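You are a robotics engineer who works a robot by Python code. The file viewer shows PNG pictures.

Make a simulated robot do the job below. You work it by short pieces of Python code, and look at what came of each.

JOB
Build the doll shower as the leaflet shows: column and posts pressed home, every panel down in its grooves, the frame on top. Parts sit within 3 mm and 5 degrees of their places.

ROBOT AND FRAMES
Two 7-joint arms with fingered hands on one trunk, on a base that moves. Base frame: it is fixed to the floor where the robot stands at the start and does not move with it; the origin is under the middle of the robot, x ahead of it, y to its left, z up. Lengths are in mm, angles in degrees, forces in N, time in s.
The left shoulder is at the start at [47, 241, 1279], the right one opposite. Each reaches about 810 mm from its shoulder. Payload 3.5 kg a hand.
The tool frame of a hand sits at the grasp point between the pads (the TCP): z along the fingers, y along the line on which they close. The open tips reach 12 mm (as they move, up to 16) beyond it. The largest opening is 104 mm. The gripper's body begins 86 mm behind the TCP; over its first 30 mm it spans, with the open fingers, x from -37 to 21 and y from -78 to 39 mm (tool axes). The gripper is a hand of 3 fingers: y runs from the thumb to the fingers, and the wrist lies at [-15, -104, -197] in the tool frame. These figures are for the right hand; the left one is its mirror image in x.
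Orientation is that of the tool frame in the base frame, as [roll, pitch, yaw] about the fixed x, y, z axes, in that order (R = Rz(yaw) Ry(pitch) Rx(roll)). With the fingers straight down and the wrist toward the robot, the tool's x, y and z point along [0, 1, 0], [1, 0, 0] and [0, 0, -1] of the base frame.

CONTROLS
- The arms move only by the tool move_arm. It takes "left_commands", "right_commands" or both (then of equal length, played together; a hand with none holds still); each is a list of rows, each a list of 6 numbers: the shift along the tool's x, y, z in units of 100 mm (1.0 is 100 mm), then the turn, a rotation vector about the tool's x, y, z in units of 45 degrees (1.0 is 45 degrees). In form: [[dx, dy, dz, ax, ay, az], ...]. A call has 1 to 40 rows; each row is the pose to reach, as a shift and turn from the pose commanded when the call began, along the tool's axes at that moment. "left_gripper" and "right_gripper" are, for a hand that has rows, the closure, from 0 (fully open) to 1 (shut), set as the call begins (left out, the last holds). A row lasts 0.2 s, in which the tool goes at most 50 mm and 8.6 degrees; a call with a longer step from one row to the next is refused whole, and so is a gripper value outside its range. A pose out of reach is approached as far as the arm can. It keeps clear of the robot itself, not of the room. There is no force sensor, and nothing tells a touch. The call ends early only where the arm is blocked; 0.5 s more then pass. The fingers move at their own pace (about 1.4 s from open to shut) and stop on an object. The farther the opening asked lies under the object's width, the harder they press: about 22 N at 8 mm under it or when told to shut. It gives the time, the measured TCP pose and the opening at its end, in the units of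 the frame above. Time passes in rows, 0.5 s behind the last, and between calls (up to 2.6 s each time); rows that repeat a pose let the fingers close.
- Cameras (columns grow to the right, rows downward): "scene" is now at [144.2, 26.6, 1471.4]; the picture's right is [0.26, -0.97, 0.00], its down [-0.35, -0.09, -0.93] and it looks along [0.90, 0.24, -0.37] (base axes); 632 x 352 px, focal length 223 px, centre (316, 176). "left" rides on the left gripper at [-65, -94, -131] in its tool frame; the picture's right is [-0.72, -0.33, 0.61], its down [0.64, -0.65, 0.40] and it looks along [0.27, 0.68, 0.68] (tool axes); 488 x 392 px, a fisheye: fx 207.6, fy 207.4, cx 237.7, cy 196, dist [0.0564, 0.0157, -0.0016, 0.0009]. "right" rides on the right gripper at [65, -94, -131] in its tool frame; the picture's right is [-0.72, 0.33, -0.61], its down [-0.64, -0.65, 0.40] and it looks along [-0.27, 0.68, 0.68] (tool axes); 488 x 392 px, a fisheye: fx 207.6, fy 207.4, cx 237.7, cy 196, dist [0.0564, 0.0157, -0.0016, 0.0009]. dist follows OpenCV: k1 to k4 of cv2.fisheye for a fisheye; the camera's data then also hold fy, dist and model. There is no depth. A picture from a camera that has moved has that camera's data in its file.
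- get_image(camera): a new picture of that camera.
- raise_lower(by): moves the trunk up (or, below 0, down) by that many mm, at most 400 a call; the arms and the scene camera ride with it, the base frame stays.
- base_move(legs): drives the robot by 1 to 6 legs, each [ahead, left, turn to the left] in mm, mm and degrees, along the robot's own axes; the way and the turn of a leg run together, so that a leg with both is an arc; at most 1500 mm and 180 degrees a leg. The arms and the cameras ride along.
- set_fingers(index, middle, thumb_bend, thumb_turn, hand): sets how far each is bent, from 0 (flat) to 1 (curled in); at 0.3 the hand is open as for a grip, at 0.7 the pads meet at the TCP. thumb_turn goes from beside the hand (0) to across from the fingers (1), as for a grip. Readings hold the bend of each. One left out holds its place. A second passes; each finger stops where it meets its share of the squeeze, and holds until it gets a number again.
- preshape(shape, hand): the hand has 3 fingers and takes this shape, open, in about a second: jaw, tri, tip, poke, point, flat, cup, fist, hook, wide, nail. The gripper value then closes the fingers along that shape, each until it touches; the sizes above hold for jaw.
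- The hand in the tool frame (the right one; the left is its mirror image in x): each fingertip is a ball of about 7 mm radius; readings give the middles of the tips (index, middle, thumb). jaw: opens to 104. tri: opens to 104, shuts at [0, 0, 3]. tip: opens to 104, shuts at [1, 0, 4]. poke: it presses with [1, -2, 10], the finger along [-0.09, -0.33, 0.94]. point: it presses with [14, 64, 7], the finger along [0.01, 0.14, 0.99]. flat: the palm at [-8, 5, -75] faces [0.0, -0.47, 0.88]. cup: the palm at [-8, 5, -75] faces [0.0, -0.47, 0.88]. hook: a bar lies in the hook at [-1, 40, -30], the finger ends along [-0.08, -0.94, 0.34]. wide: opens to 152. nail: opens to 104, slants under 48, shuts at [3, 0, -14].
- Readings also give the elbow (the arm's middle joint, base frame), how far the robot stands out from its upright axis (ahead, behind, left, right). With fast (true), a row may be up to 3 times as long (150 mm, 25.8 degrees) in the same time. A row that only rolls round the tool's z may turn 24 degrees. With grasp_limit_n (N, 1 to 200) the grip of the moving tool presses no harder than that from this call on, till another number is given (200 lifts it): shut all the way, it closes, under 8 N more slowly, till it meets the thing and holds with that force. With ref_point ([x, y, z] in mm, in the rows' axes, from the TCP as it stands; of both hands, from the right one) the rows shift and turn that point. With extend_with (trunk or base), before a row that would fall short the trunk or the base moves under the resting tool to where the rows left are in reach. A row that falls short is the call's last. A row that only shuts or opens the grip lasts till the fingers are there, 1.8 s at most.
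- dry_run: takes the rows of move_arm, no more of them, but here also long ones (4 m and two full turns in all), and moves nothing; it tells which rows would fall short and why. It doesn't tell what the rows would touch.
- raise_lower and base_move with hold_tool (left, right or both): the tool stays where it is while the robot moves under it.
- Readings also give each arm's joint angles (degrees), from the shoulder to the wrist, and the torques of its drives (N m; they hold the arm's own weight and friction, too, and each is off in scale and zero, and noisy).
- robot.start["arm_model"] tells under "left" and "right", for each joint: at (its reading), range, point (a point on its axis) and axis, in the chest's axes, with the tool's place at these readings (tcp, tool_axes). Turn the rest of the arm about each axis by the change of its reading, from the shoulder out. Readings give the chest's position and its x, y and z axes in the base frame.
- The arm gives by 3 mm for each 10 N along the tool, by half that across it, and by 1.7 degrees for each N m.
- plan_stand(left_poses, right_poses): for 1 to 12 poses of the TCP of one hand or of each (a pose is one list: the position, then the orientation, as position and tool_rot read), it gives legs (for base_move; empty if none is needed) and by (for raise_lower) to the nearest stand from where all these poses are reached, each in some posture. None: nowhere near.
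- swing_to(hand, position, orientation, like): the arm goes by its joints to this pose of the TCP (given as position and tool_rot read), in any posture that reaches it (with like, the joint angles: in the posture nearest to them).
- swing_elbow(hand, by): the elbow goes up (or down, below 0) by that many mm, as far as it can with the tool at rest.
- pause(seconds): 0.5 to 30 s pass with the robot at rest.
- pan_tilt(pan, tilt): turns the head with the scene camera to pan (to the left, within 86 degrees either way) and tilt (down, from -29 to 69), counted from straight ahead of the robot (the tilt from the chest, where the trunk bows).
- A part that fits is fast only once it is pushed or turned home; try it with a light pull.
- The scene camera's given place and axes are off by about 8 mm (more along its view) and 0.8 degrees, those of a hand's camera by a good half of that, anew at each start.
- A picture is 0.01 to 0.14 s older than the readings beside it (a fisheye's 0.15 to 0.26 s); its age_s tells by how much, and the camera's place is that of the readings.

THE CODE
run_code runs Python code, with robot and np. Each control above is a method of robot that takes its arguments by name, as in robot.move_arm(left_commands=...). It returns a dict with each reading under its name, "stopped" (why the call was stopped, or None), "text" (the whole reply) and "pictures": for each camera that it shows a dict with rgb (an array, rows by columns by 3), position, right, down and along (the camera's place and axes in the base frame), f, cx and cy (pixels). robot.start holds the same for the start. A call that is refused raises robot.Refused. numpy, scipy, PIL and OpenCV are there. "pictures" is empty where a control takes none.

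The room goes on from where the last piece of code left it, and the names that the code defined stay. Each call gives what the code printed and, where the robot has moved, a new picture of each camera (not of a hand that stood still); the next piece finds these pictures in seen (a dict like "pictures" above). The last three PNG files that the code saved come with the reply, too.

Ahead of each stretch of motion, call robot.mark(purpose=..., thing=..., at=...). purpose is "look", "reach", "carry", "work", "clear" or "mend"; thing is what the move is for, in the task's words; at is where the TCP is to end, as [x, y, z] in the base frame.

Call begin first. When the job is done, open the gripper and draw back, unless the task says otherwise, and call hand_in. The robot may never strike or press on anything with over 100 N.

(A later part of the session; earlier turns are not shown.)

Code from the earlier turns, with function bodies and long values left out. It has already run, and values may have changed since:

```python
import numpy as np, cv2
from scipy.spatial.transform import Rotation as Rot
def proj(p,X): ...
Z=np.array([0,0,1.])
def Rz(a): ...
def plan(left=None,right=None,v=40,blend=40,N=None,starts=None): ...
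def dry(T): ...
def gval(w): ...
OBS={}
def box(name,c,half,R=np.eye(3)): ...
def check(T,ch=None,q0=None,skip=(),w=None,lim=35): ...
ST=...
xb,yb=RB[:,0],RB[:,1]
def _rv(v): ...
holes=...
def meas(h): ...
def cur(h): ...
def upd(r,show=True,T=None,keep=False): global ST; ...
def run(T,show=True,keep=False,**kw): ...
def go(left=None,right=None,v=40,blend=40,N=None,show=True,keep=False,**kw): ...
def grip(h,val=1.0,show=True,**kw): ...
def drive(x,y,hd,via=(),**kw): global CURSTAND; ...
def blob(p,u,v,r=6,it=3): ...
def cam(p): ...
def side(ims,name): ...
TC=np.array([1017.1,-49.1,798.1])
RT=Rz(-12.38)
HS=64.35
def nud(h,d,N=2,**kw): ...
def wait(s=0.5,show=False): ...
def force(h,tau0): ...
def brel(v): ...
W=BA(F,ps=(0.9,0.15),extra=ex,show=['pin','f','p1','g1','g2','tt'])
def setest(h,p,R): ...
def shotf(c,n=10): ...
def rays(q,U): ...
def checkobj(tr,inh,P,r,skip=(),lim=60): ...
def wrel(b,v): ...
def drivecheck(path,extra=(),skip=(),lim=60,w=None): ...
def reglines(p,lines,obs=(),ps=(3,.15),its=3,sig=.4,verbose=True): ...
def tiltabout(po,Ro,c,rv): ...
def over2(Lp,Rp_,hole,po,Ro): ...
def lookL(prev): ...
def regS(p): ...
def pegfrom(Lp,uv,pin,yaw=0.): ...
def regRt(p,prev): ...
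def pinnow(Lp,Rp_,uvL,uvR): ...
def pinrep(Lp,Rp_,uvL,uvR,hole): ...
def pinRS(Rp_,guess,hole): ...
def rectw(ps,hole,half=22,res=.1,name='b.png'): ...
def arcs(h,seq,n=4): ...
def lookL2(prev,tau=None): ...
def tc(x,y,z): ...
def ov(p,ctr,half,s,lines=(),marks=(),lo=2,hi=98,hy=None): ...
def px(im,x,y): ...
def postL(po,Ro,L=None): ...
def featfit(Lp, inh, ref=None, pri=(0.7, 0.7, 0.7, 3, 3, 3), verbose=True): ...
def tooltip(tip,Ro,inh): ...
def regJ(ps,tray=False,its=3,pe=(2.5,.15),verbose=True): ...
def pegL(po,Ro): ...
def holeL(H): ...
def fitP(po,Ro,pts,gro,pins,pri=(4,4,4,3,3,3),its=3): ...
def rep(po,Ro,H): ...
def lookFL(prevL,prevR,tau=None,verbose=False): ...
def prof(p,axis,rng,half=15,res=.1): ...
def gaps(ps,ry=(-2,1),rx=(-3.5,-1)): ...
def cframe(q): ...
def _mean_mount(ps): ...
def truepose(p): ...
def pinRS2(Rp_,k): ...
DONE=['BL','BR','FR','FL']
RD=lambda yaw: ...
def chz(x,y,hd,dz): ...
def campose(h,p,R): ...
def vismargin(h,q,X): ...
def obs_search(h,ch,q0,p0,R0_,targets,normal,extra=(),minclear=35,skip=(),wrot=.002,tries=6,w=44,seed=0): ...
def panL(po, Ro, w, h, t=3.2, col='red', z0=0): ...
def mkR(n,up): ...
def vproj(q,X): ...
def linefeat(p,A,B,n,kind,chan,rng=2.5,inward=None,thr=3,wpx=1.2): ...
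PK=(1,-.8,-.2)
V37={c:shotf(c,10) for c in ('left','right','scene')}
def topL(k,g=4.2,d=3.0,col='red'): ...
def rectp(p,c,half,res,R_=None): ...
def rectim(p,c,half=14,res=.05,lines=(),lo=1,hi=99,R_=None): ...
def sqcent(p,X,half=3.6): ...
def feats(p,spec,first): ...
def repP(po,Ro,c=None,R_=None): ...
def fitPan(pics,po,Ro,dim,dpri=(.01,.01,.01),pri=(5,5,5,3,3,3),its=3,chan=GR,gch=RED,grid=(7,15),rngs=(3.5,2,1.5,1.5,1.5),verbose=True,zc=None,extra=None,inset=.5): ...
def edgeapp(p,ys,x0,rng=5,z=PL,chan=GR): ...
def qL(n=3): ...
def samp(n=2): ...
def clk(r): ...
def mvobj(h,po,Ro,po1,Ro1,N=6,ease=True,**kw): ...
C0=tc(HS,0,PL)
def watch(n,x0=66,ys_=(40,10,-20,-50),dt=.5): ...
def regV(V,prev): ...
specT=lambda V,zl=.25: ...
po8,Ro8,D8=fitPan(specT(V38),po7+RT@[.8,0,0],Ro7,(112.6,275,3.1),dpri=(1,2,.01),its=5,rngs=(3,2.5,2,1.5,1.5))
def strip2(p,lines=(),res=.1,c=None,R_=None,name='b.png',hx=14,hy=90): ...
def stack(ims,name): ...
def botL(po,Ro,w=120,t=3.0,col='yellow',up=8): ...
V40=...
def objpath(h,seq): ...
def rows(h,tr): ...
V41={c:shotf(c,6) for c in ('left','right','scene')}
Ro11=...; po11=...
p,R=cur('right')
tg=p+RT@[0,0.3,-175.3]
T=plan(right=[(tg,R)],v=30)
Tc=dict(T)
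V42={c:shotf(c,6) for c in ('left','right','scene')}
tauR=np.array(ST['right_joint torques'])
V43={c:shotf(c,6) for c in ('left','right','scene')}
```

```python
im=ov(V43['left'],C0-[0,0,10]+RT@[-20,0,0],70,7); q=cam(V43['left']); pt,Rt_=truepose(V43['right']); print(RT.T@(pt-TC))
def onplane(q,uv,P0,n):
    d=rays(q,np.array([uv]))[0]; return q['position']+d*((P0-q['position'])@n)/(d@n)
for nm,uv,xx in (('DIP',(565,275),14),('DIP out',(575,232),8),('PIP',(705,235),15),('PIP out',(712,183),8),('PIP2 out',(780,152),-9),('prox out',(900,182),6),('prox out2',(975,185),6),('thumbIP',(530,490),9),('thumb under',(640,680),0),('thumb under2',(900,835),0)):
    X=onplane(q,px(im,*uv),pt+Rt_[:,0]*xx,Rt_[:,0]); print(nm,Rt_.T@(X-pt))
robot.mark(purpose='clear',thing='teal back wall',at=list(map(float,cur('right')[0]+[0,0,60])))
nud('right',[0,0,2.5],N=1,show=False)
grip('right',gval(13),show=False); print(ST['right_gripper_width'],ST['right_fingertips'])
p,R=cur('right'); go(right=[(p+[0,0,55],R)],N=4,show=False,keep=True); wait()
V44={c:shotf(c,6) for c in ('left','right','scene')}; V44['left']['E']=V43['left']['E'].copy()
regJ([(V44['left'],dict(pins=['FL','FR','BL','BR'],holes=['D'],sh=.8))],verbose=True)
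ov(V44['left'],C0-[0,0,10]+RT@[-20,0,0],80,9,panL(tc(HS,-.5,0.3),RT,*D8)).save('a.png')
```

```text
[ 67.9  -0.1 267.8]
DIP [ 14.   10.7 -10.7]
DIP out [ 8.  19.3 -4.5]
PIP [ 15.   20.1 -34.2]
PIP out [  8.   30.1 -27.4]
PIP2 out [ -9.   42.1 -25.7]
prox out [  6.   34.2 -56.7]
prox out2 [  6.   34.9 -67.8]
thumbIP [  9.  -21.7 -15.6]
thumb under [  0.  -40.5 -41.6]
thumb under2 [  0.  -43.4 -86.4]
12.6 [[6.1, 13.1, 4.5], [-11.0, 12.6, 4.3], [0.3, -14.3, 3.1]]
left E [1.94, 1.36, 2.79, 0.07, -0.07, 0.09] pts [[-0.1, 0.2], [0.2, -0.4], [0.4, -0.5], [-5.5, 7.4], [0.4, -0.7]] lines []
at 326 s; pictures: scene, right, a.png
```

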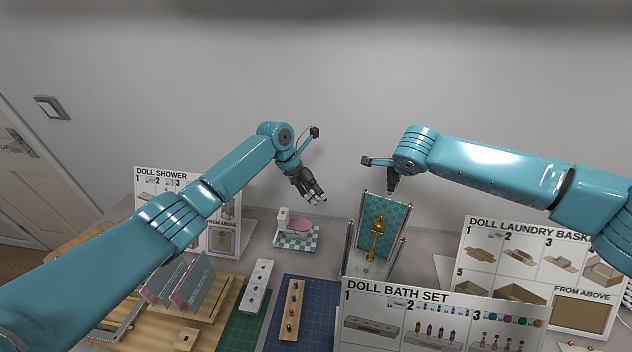

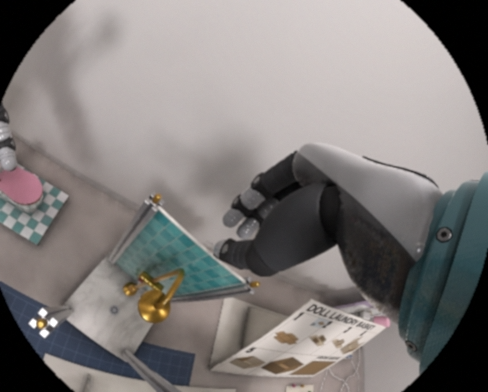

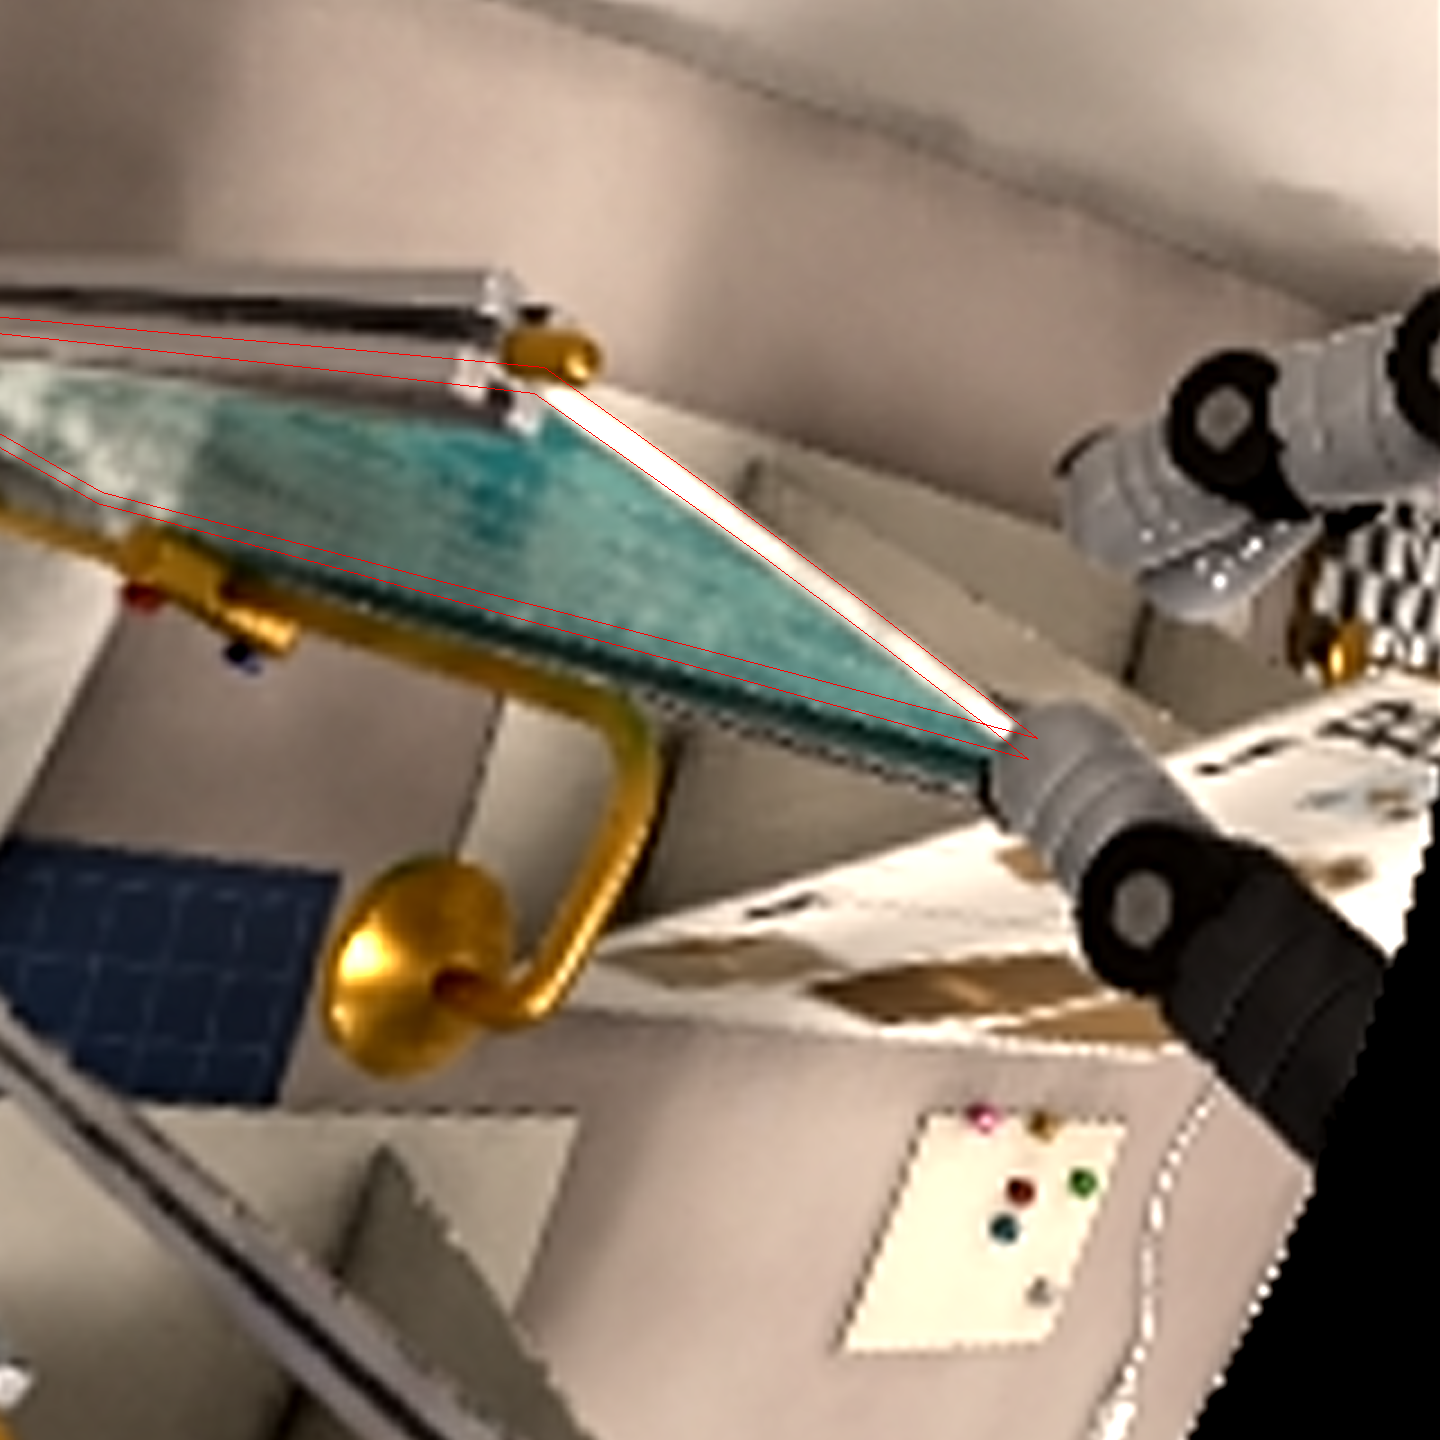

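```python
Rr_=V44['right']; Rr_['E']=V40['right']['E'].copy(); regJ([(Rr_,dict(pins=['BL','BR','FL'],holes=['D'],sh=.8))])
Lz=V37['left']
imA=ov(Lz,(322,255),55,8); imB=ov(V43['right'],(165,290),55,8); V43['right']['E']=Rr_['E'].copy(); regJ([(V43['right'],dict(pins=['BL','BR'],holes=['D'],sh=.8))])
def circ3(c,r,n=24): return [([tc(c[0]+r*np.cos(a),c[1]+r*np.sin(a),c[2]) for a in np.linspace(0,2*np.pi,n)],'red')]
def boxL(c,h): return [([tc(c[0]+sx*h[0],c[1]+sy*h[1],c[2]+sz*h[2]) for sx,sy in ((1,1),(-1,1),(-1,-1),(1,-1),(1,1))],'cyan') for sz in (-1,1)]
Ls_=circ3((-14,0,230),16.5)+boxL((36,0,152),(12,22,7))
side([ov(Lz,(322,255),55,8,Ls_),ov(V43['right'],(165,290),55,8,Ls_)],'a.png')
```

```text
right E [-0.54, -0.66, 4.24, 0.03, -0.01, -0.02] pts [[-0.2, -0.0], [-0.0, -0.1], [0.2, -0.0], [-0.2, 0.1]] lines []
right E [-0.8, -0.62, 1.64, 0.01, -0.01, -0.02] pts [[0.0, 0.1], [-0.1, -0.1], [0.0, 0.1]] lines []
at 326 s; pictures: a.png
```

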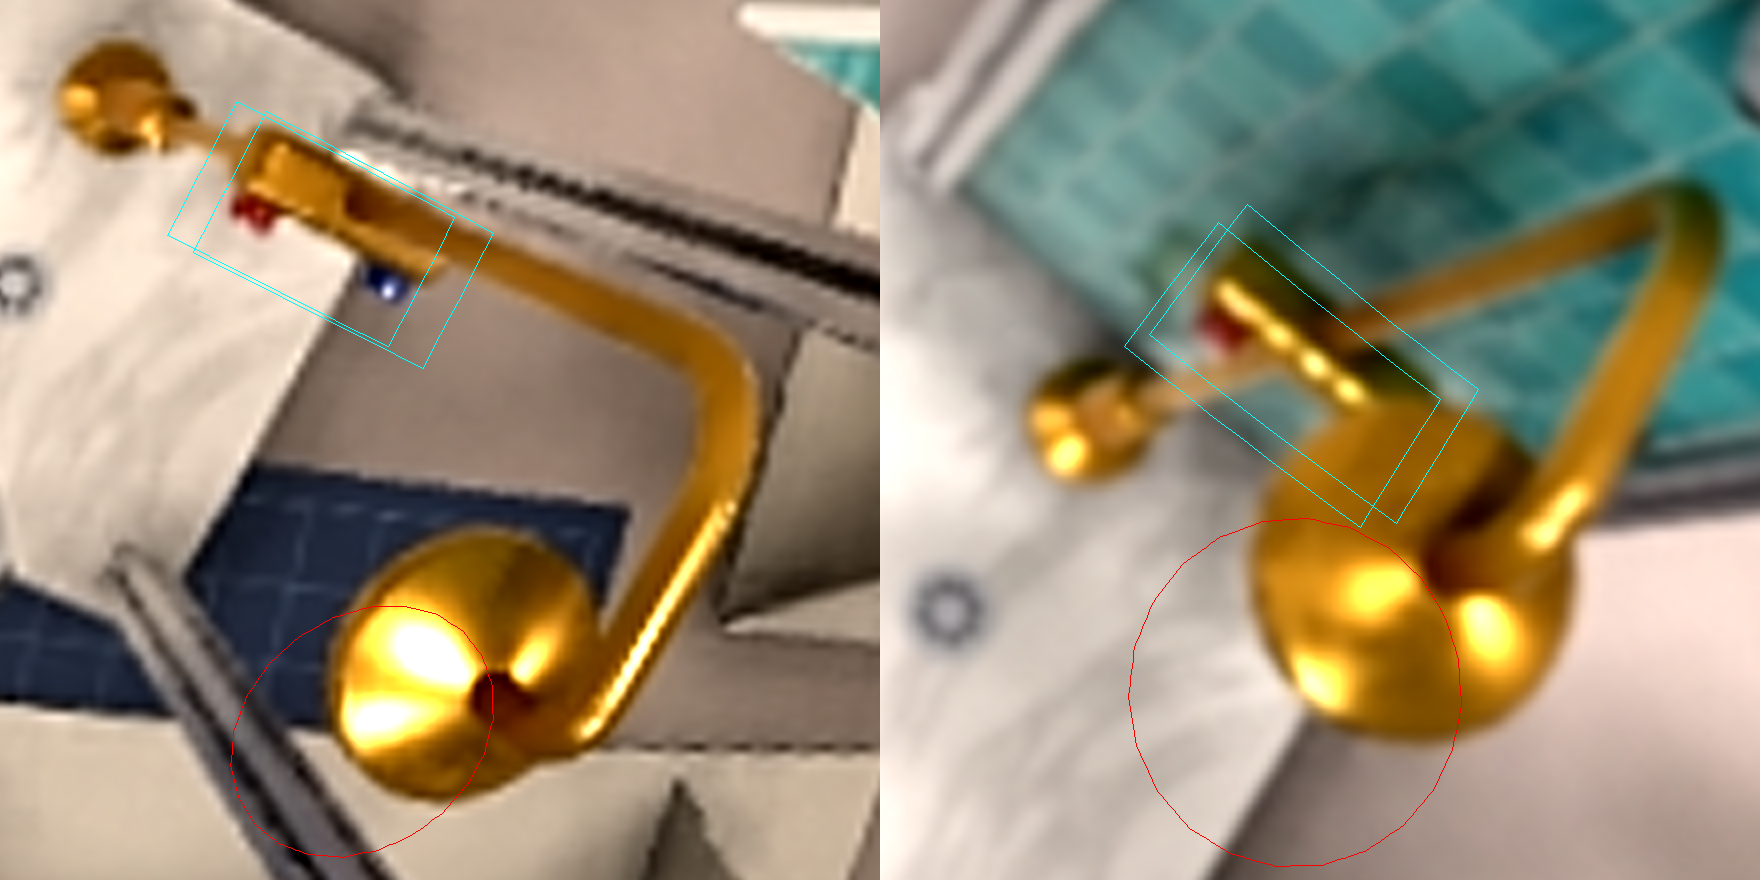

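```python
WALLS={'back':277}
def colboxes():
    for k in ('column','cabin','coltube','colhead','mixer','colarm'): OBS.pop(k,None)
    box('coltube',tc(42.4,0,130),[4,4,130],RT); box('colhead',tc(-2,0,242),[17,16.5,10],RT); box('colarm',tc(20,0,257),[26,3.5,8],RT); box('mixer',tc(38,0,152),[11,20,8],RT)
    for k in DONE: box('p'+k,holes[k]+[0,0,147],[7,7,147],RT)
    for k,hh in WALLS.items():
        c,hf={'back':((HS,0),(1.6,58)),'left':((0,HS),(58,1.6)),'right':((0,-HS),(58,1.6))}[k]; box('w'+k,tc(*c,hh/2),[*hf,hh/2],RT)
colboxes(); TYAW=np.degrees(np.arctan2(RT[1,0],RT[0,0]))
def RG(yaw,tilt=0,beta=0):
    """fingers down, tool y along the given yaw convention; tilt leans the wrist further to the thumb's side"""
    return RD(yaw)@_rv(np.radians([-tilt,0,0]))@_rv(np.radians([0,beta,0]))
Rtest=RG(TYAW,8); print((RT.T@Rtest).round(2),RT.T@Rtest@[15,-104,-197])
qL=np.array(ST['left_joint angles']); qLp=np.array([53,39,-37,107,92,-92,-38.])
for dz in (40,):
  for by,hd in ((0,-20),(60,-25),(120,-30),(180,-40)):
    b=[466-max(0,by-20)*.069,by,hd]; ch=chz(*b,dz)
    Tk=plan(left=[(tc(0,HS,385),Rtest),(tc(0,HS,100),Rtest)],v=45,blend=1,starts={'left':(wrel(b,[430,150,1220]),Rz(hd)@RG(2.7,8))})
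    print(dz,by,hd,end=' '); check(Tk,ch=ch,q0={'left':qLp},lim=35,w={'left':3})
```

```text
[[ 1.  -0.  -0. ]
 [-0.  -1.  -0.1]
 [ 0.   0.1 -1. ]] [ 15.  130.4 180.6]
40 0 -20 left rows 12 ikerr 0.0 limit margin (22, 6) q [51.0, 27.0, -45.0, 47.0, 95.0, -72.0, -87.0] elbow [ 831.9  251.  1148.7] {'pBL': (17, 'palm', 11), 'pFL': (34, 'palm', 8), 'coltube': (34, 'finger', 11), 'colhead': (15, 'finger', 8), 'colarm': (28, 'finger', 8), 'mixer': (16, 'finger', 11), 'wback': (25, 'palm', 11)}
40 60 -25 left rows 12 ikerr 0.0 limit margin (22, 6) q [49.0, 27.0, -42.0, 50.0, 91.0, -69.0, -81.0] elbow [ 844.2  279.1 1141.1] {'pBL': (17, 'palm', 11), 'pFL': (34, 'palm', 8), 'coltube': (34, 'finger', 11), 'colhead': (15, 'finger', 8), 'colarm': (28, 'finger', 8), 'mixer': (16, 'finger', 11), 'wback': (25, 'palm', 11)}
40 120 -30 left rows 12 ikerr 0.0 limit margin (22, 6) q [49.0, 26.0, -40.0, 49.0, 89.0, -66.0, -78.0] elbow [ 856.5  298.9 1139.8] {'pBL': (17, 'palm', 11), 'pFL': (34, 'palm', 8), 'coltube': (34, 'finger', 11), 'colhead': (15, 'finger', 8), 'colarm': (28, 'finger', 8), 'mixer': (16, 'finger', 11), 'wback': (25, 'palm', 11)}
40 180 -40 left rows 13 ikerr 0.0 limit margin (22, 6) q [44.0, 32.0, -37.0, 56.0, 88.0, -62.0, -71.0] elbow [ 878.5  328.  1134. ] {'pBL': (17, 'palm', 12), 'pFL': (34, 'palm', 9), 'coltube': (34, 'finger', 12), 'colhead': (15, 'finger', 9), 'colarm': (28, 'finger', 9), 'mixer': (16, 'finger', 12), 'wback': (25, 'palm', 12)}
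at 326 s; pictures: none, as the robot has not moved
```

```python
RLp=RG(2.7,8); pr_,Rr0=cur('right')
T=plan(left=[(brel([392,130,1100]),RLp)],right=[(pr_+[-20,-10,60],Rr0),(brel([450,-230,1220]),RD(100))],v=45,blend=40); check(T,lim=45,w={'left':44,'right':13}); print(dry(T)['text'][:40],brel([392,130,1100]))
```

```text
left rows 21 ikerr 0.0 limit margin (26, 6) q [40.0, 43.0, -38.0, 110.0, 88.0, -76.0, -41.0] elbow [ 659.2  458.2 1196.8] {}
right rows 21 ikerr 0.0 limit margin (20, 4) q [98.0, 63.0, -87.0, 124.0, 68.0, -73.0, 56.0] elbow [ 661.7 -468.8 1385.7] {'wback': (40, 'thumb', 0)}
arm-arm 95
every row is in reach
left fingertips at the last pose, as now bent (base frame): [[852.0, 127.0, 1101.0], [869.0, 128.0, 1101.0], [855.0, 186.0, 1093.0]]
right fingertips at the last pose, as now bent (base frame): [[927.0, -195.0, 1215.0], [930.0, -212.0, 1215.0], [900.0, -206.0, 1216.0]]
every row is in reach
left fingertips at [ 855.9  156.4 1100. ]
at 326 s; pictures: scene
```

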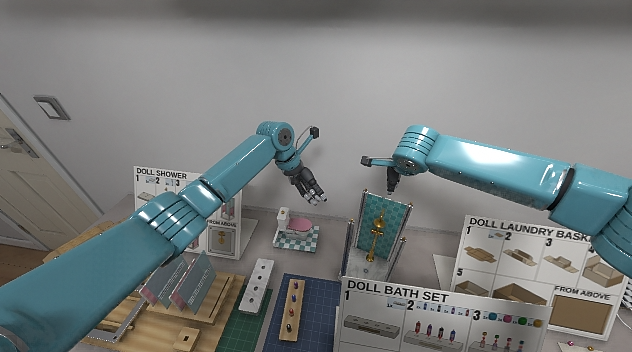

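```python
robot.mark(purpose='reach',thing='first pink panel',at=[821.,577.,1050.])
run(T,show=False,left_gripper=gval(20))
upd(robot.raise_lower(by=-50),False); print(meas('left')[0],meas('right')[0],ST['left_elbow'],ST['right_elbow'],ST['left_gripper_width'])
drivecheck([(445,250,0),(430,445,0)])
```

```text
[ 856.2  157.1 1050.5] [ 913.4 -203.9 1168.5] [665.1, 458.9, 1145.0] [678.3, -457.4, 1265.7] 19.9
drive {}
at 332 s; pictures: scene, right, left
```

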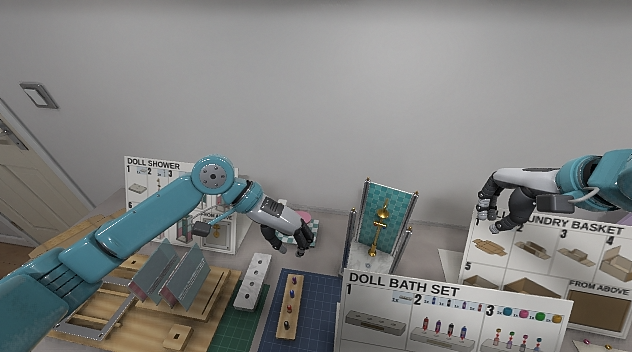

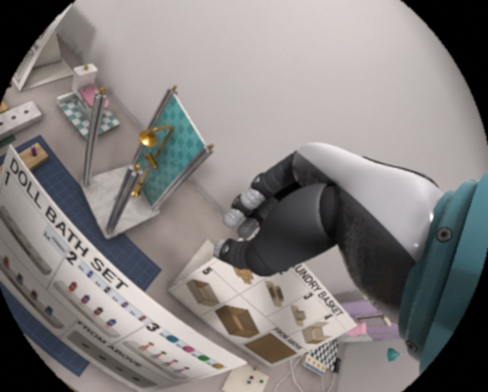

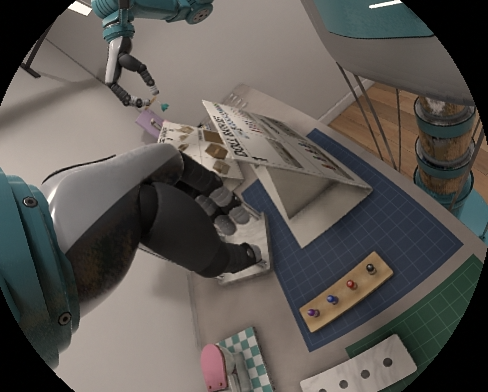

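```python
V45={c:shotf(c,6) for c in ('right','scene')}
r=drive(430,443,0,via=[(445,250,0)]); wait()
V46={c:shotf(c,8) for c in ('left','right','scene')}
def rackpan(front,back,top,lean_=0,hh=110):
    mid=(np.array(front)+np.array(back))/2; Ro=mkR(yb,Z+yb*np.tan(np.radians(lean_))); return np.array([mid[0],mid[1],top])-Ro[:,2]*hh,Ro
PK1=rackpan(W['p1tf'],W['p1tb'],897.5); PK2=rackpan(W['p2tf'],W['p2tf']+xb*119,897.5)
GL1=rackpan(W['g1tf'],W['g1tb'],955,-1.8,168); GL2=rackpan(W['g2tf'],W['g2tb'],955,-1.3,168)
LL=panL(*PK1,119.3,110,3,z0=24)+panL(*PK2,119.3,110,3,z0=24)+panL(*GL1,119.3,168,3,'yellow',24)+panL(*GL2,119.3,168,3,'yellow',24)
side([ov(V46['left'],[822,540,880],70,7,LL),ov(V46['scene'],[822,510,880],60,8,LL)],'a.png')
```

```text
t 335.8 base [431.4, 441.9, -0.0] chest [451.8, 439.0, 1316.6] trunk [-411.0, 343.0]
  left [824.0, 569.1, 1050.7] [172.0, 0.0, 2.4] w 19.9 q [40.1, 42.8, -36.8, 112.2, 87.8, -76.6, -39.8] el [630.8, 871.8, 1144.2]
  right [880.9, 209.2, 1168.6] [-179.8, -0.1, 99.5] w 13.4 q [71.5, 58.4, -53.5, 126.5, 62.0, -88.0, 50.2] el [644.6, -46.3, 1267.4]
at 336 s; pictures: scene, right, left, a.png
```

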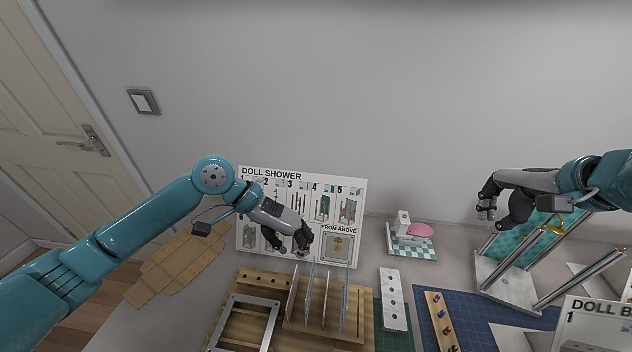

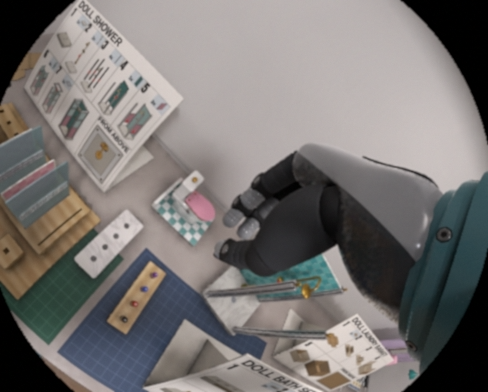

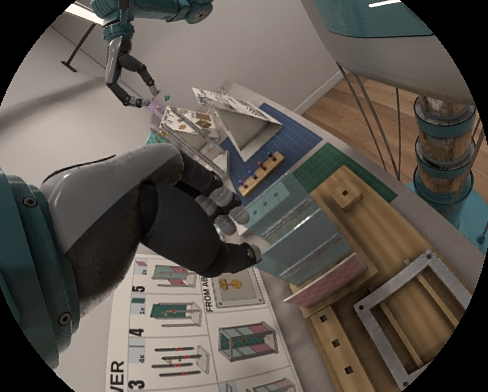

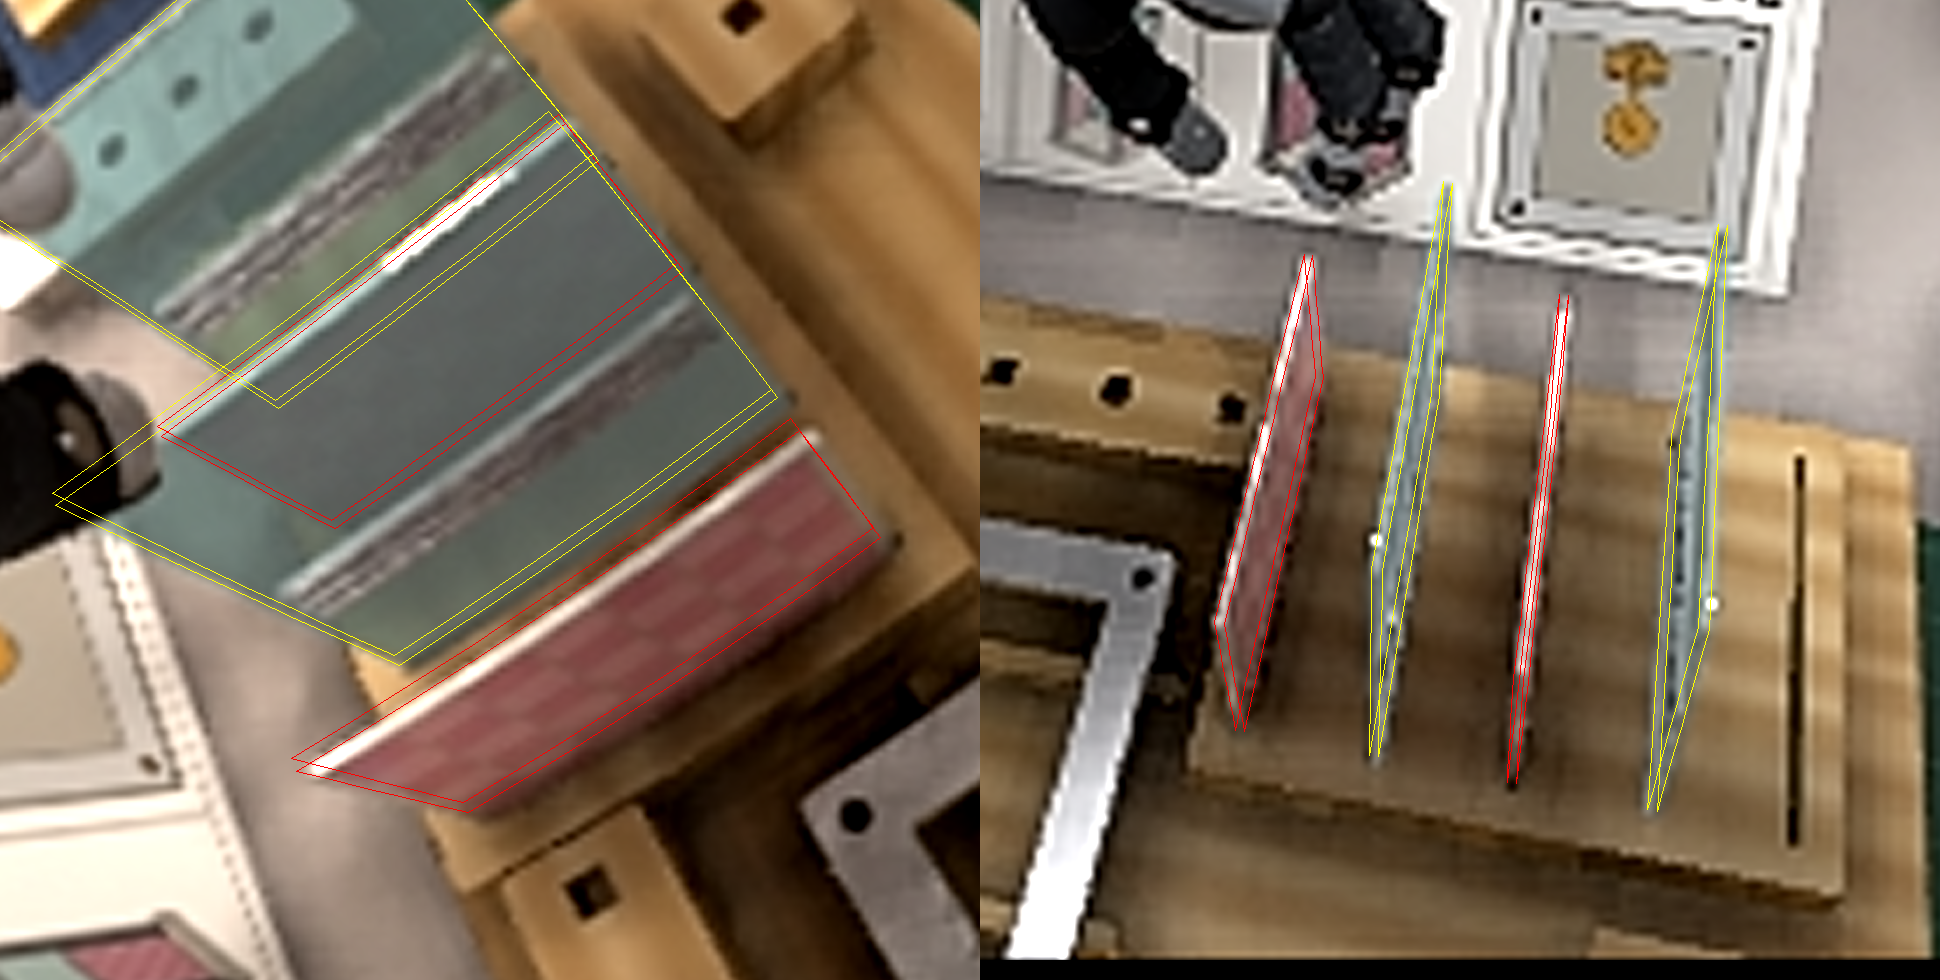

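```python
KH=[np.array([W['pin%d'%i][0],W['pin%d'%i][1],811.5]) for i in (1,2,3,4)]
def regKit(p,keys,prev=None,verbose=True):
    p['E']=np.zeros(6) if prev is None else prev['E'].copy()
    for it in range(2):
        obs=[]
        for X in keys:
            d=np.linalg.norm(cam(p)['position']-X); obs.append((X,blob(p,*proj(cam(p),X),max(4,2400/d if it==0 else 2000/d))[:3]+(.6,)))
        reglines(p,[],obs,its=1,verbose=verbose and it==1)
regKit(V46['left'],[W['fBR'],W['fFR'],W['fBL'],KH[3],KH[2],KH[1]])
Lz=V46['left']; print(truepose(Lz)[0],meas('left')[0])
ov(Lz,[822,560,880],70,7,LL,[W['fBR'],KH[3]]).save('a.png')
for k,(po,Ro),hh in (('pink1',PK1,110),('pink2',PK2,110),('glass1',GL1,168),('glass2',GL2,168)): box(k,po+Ro[:,2]*hh/2,[1.6,60,hh/2],Ro)
setest('left',*truepose(Lz))
top1=PK1[0]+PK1[1][:,2]*110; pick=top1-[0,0,8.5]-xb*4-RLp@[0,-.7,0]
T=plan(left=[(pick+[0,0,25],RLp),(pick,RLp)],v=35,blend=10); check(T,lim=35,w={'left':20}); print(pick)
```

```text
E [-1.78, -0.84, 4.31, 0.06, -0.04, 0.01] res [0.3, -0.0, 1.2, -0.5, -2.5, -3.6, 0.2, 0.6, -0.6, 0.6, 0.2, 0.5]
[ 825.3  567.4 1049.7] [ 823.5  570.6 1050.4]
left rows 7 ikerr 0.0 limit margin (33, 4) q [26.0, 38.0, -42.0, 96.0, 82.0, -63.0, -61.0] elbow [ 588.3  851.8 1095.9] {'glass1': (10, 'finger', 6), 'pink1': (6, 'thumb', 5)}
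[816.7 574.1 889.1]
at 336 s; pictures: a.png
```

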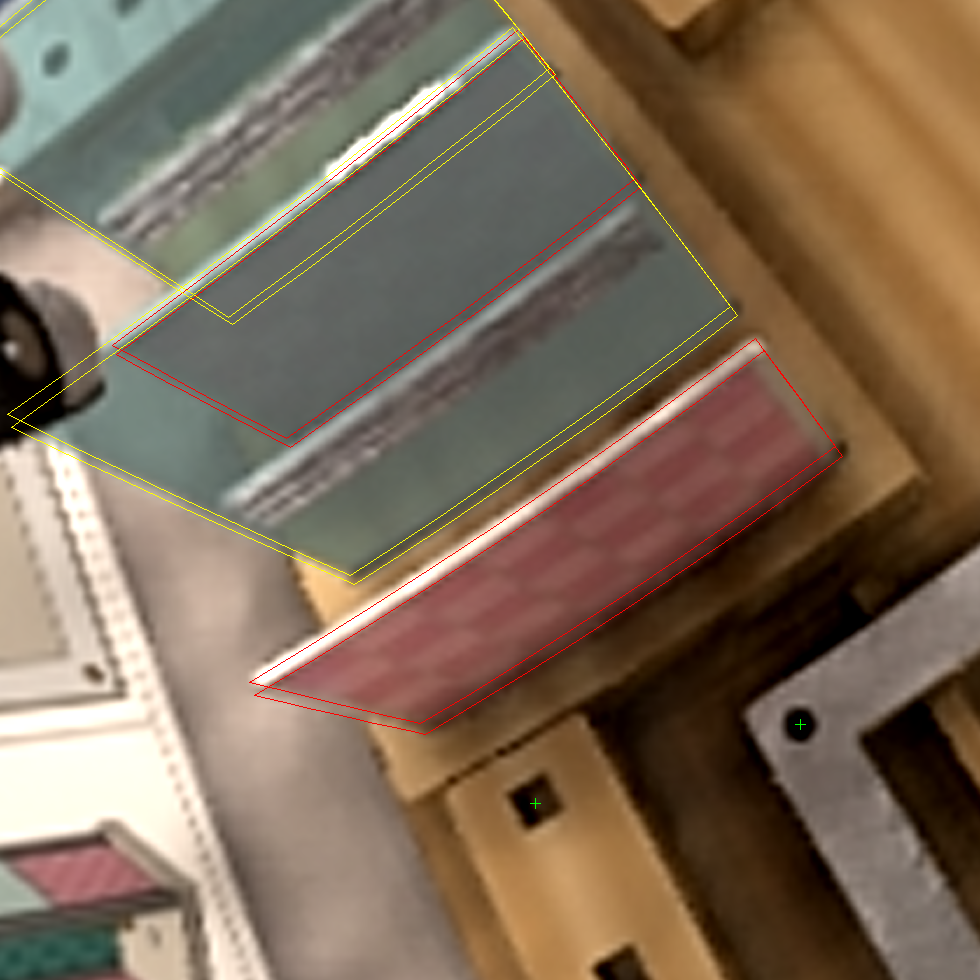

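```python
robot.mark(purpose='reach',thing='first pink panel',at=list(map(float,pick)))
run(T,show=False,keep=True); wait()
Lk1=shotf('left',6); regKit(Lk1,[W['fBR'],W['fFR'],KH[3],KH[2]],V46['left'])
pt,Rt_=truepose(Lk1); print(pt,pick,Rt_.T@(top1-pt))
ov(Lk1,top1-[0,0,20],100,5,LL).save('a.png')
```

```text
E [-1.54, 0.93, 1.2, 0.04, 0.01, 0.11] res [0.3, -0.8, 0.4, 0.9, 0.0, -0.0, -0.8, -0.1]
[815.8 576.5 889.4] [816.7 574.1 889.1] [ 4.8  2.9 -7.7]
at 339 s; pictures: scene, left, a.png
```

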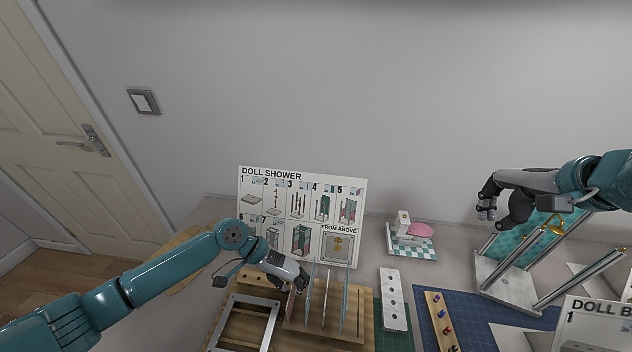

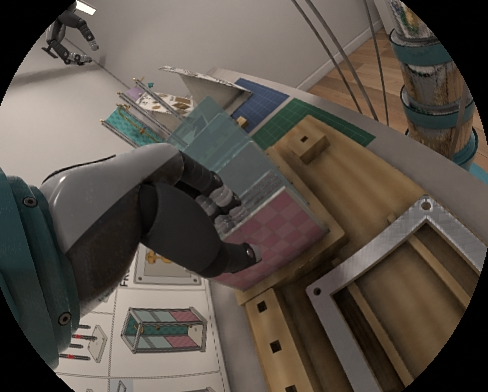

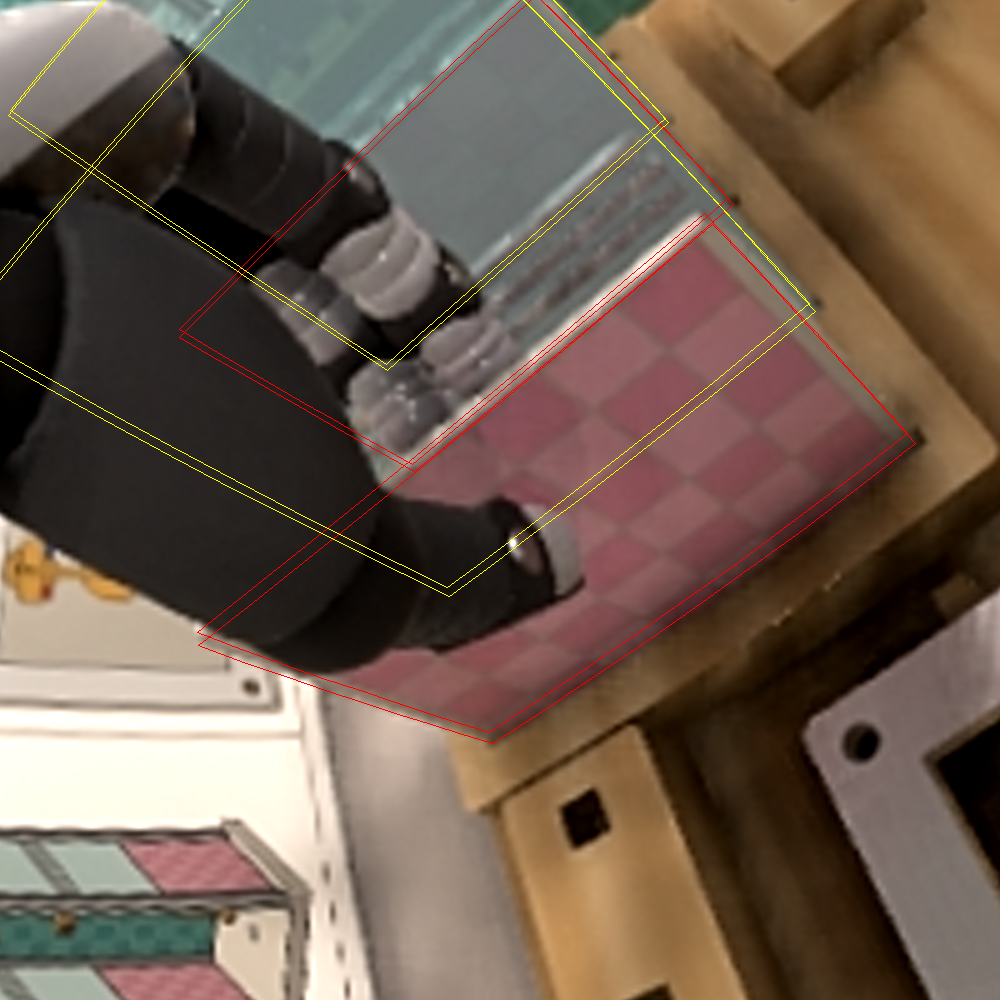

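```python
p,R=cur('left'); go(left=[(p-yb*2.5-[0,0,1],R)],N=1,keep=True,show=False)
grip('left',1.0,show=False,grasp_limit_n=12); print(ST['left_gripper_width'],ST['left_fingertips'])
upd(robot.set_fingers(thumb_turn=1.0,hand='left'),False,None,True); print(ST['left_gripper_width'],ST['left_fingertips'])
Lk2=shotf('left',6)
OBS.pop('pink1',None); p,R=cur('left')
robot.mark(purpose='carry',thing='first pink panel',at=list(map(float,p+[0,0,40])))
go(left=[(p+[0,0,40],R)],N=3,keep=True,show=False); wait()
Lk3=shotf('left',6); print(ST['left_gripper_width'],ST['left_fingertips'])
side([ov(p_,(270,240),70,7) for p_ in (Lk2,Lk3)],'a.png')
```

```text
0.1 [[-5.4, 7.3, 4.2], [11.3, 7.5, 3.5], [-0.3, -5.3, 2.8]]
0.1 [[-5.4, 7.3, 4.2], [11.3, 7.5, 3.5], [-2.0, -5.7, 3.2]]
0.1 [[-5.4, 7.3, 4.2], [10.5, 6.3, 4.0], [-2.0, -5.7, 3.2]]
at 343 s; pictures: scene, left, a.png
```

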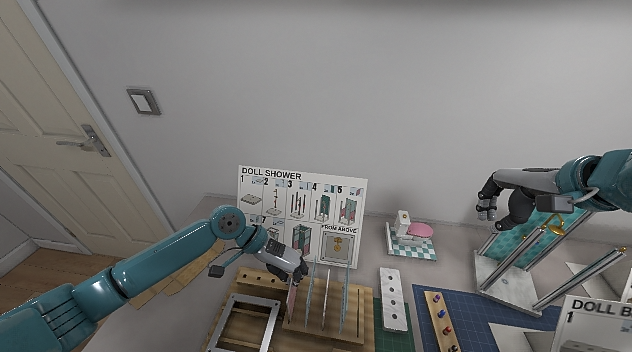

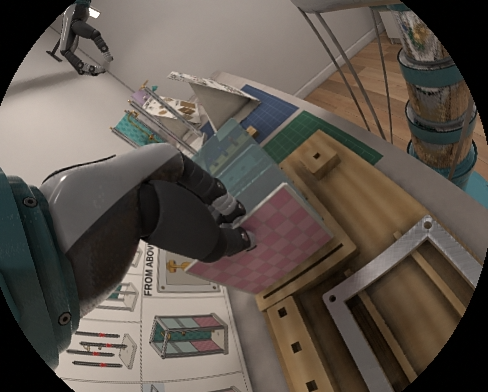

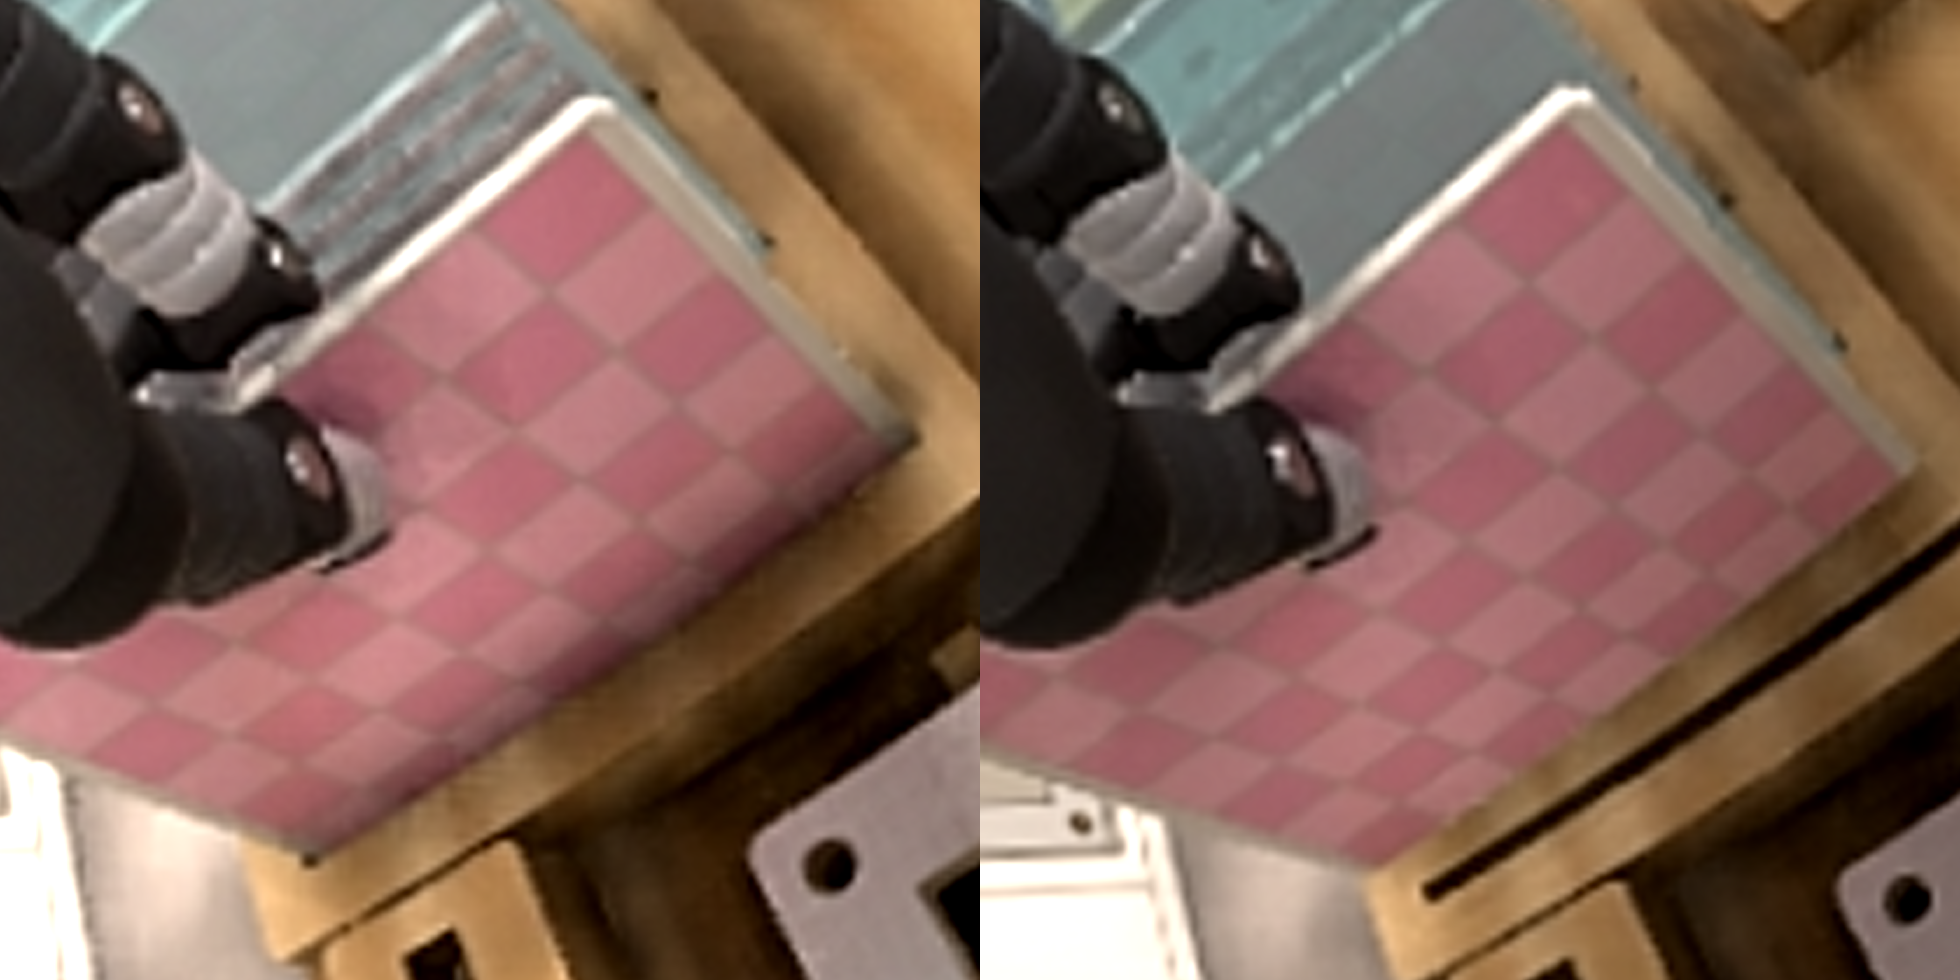

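```python
PGR=(-1,1,0)
pt,Rt_=truepose(Lk3); Ro_=PK1[1]; po_=pt+(top1-truepose(Lk1)[0])+yb*1.5+[0,0,1]-Z*110
poP,RoP,DP=fitPan([(Lk3,dict())],po_,Ro_,(113.1,109,3.1),dpri=(.01,3,.01),its=5,chan=PK,gch=PGR,grid=(7,7),rngs=(4,3,2,1.5,1.5),zc=100)
INHP=(Rt_.T@(poP-pt),Rt_.T@RoP); print(DP,INHP[0],np.degrees(Rot.from_matrix(PK1[1].T@RoP).as_rotvec()))
ov(Lk3,(265,240),85,6,panL(poP,RoP,*DP)).save('a.png')
p,R=cur('left'); tv=brel([500,195,1215]); Rtv=RG(16,8)
T=plan(left=[(p+[0,8,110],R),(tv,Rtv)],v=42,blend=40); check(T,lim=40,w={'left':3}); checkobj(T['left'],INHP,[(0,y_,z_) for y_ in (-60,0,60) for z_ in (0,55)],2,lim=40)
robot.mark(purpose='carry',thing='first pink panel',at=list(map(float,tv)))
run(T,show=False)
pm_,Rm_=meas('left'); ex_=[(pm_+Rm_@(INHP[0]+INHP[1]@[0,y_,z_]),3,'pink') for y_ in (-60,-30,0,30,60) for z_ in (0,55)]
drivecheck([(440,300,-10),(458,120,-30)],extra=ex_,lim=80)
```

```text
lB12:-0.1 lL14:0.0 lR14:-0.0 lT4:-0.1 lv7:0.2 lv11:0.1 lv12:-0.1 lh5:-0.0 lh5:-0.0 lh5:0.2 lh5:-0.3 lh4:0.1 
x [-1.81, 1.26, 0.87, -0.04, 0.58, 2.26, -0.0, 0.85, -0.0] sd [0.45, 0.18, 1.1, 0.18, 0.39, 0.26, 0.01, 1.17, 0.01]
[113.1 109.8   3.1] [  3.7 -10.7  99.5] [-0.   0.6  2.3]
left rows 11 ikerr 0.0 limit margin (24, 6) q [69.0, 39.0, -34.0, 87.0, 94.0, -91.0, -34.0] elbow [ 704.2  858.  1239.6] {'glass1': (19, 'finger', 0)}
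object {'glass1': (33, 0)}
drive {'pBL': (42, 'pink', [458.0, 120.0]), 'pFL': (21, 'pink', [458.0, 120.0]), 'wback': (58, 'pink', [458.0, 120.0])}
at 346 s; pictures: scene, left, a.png
```

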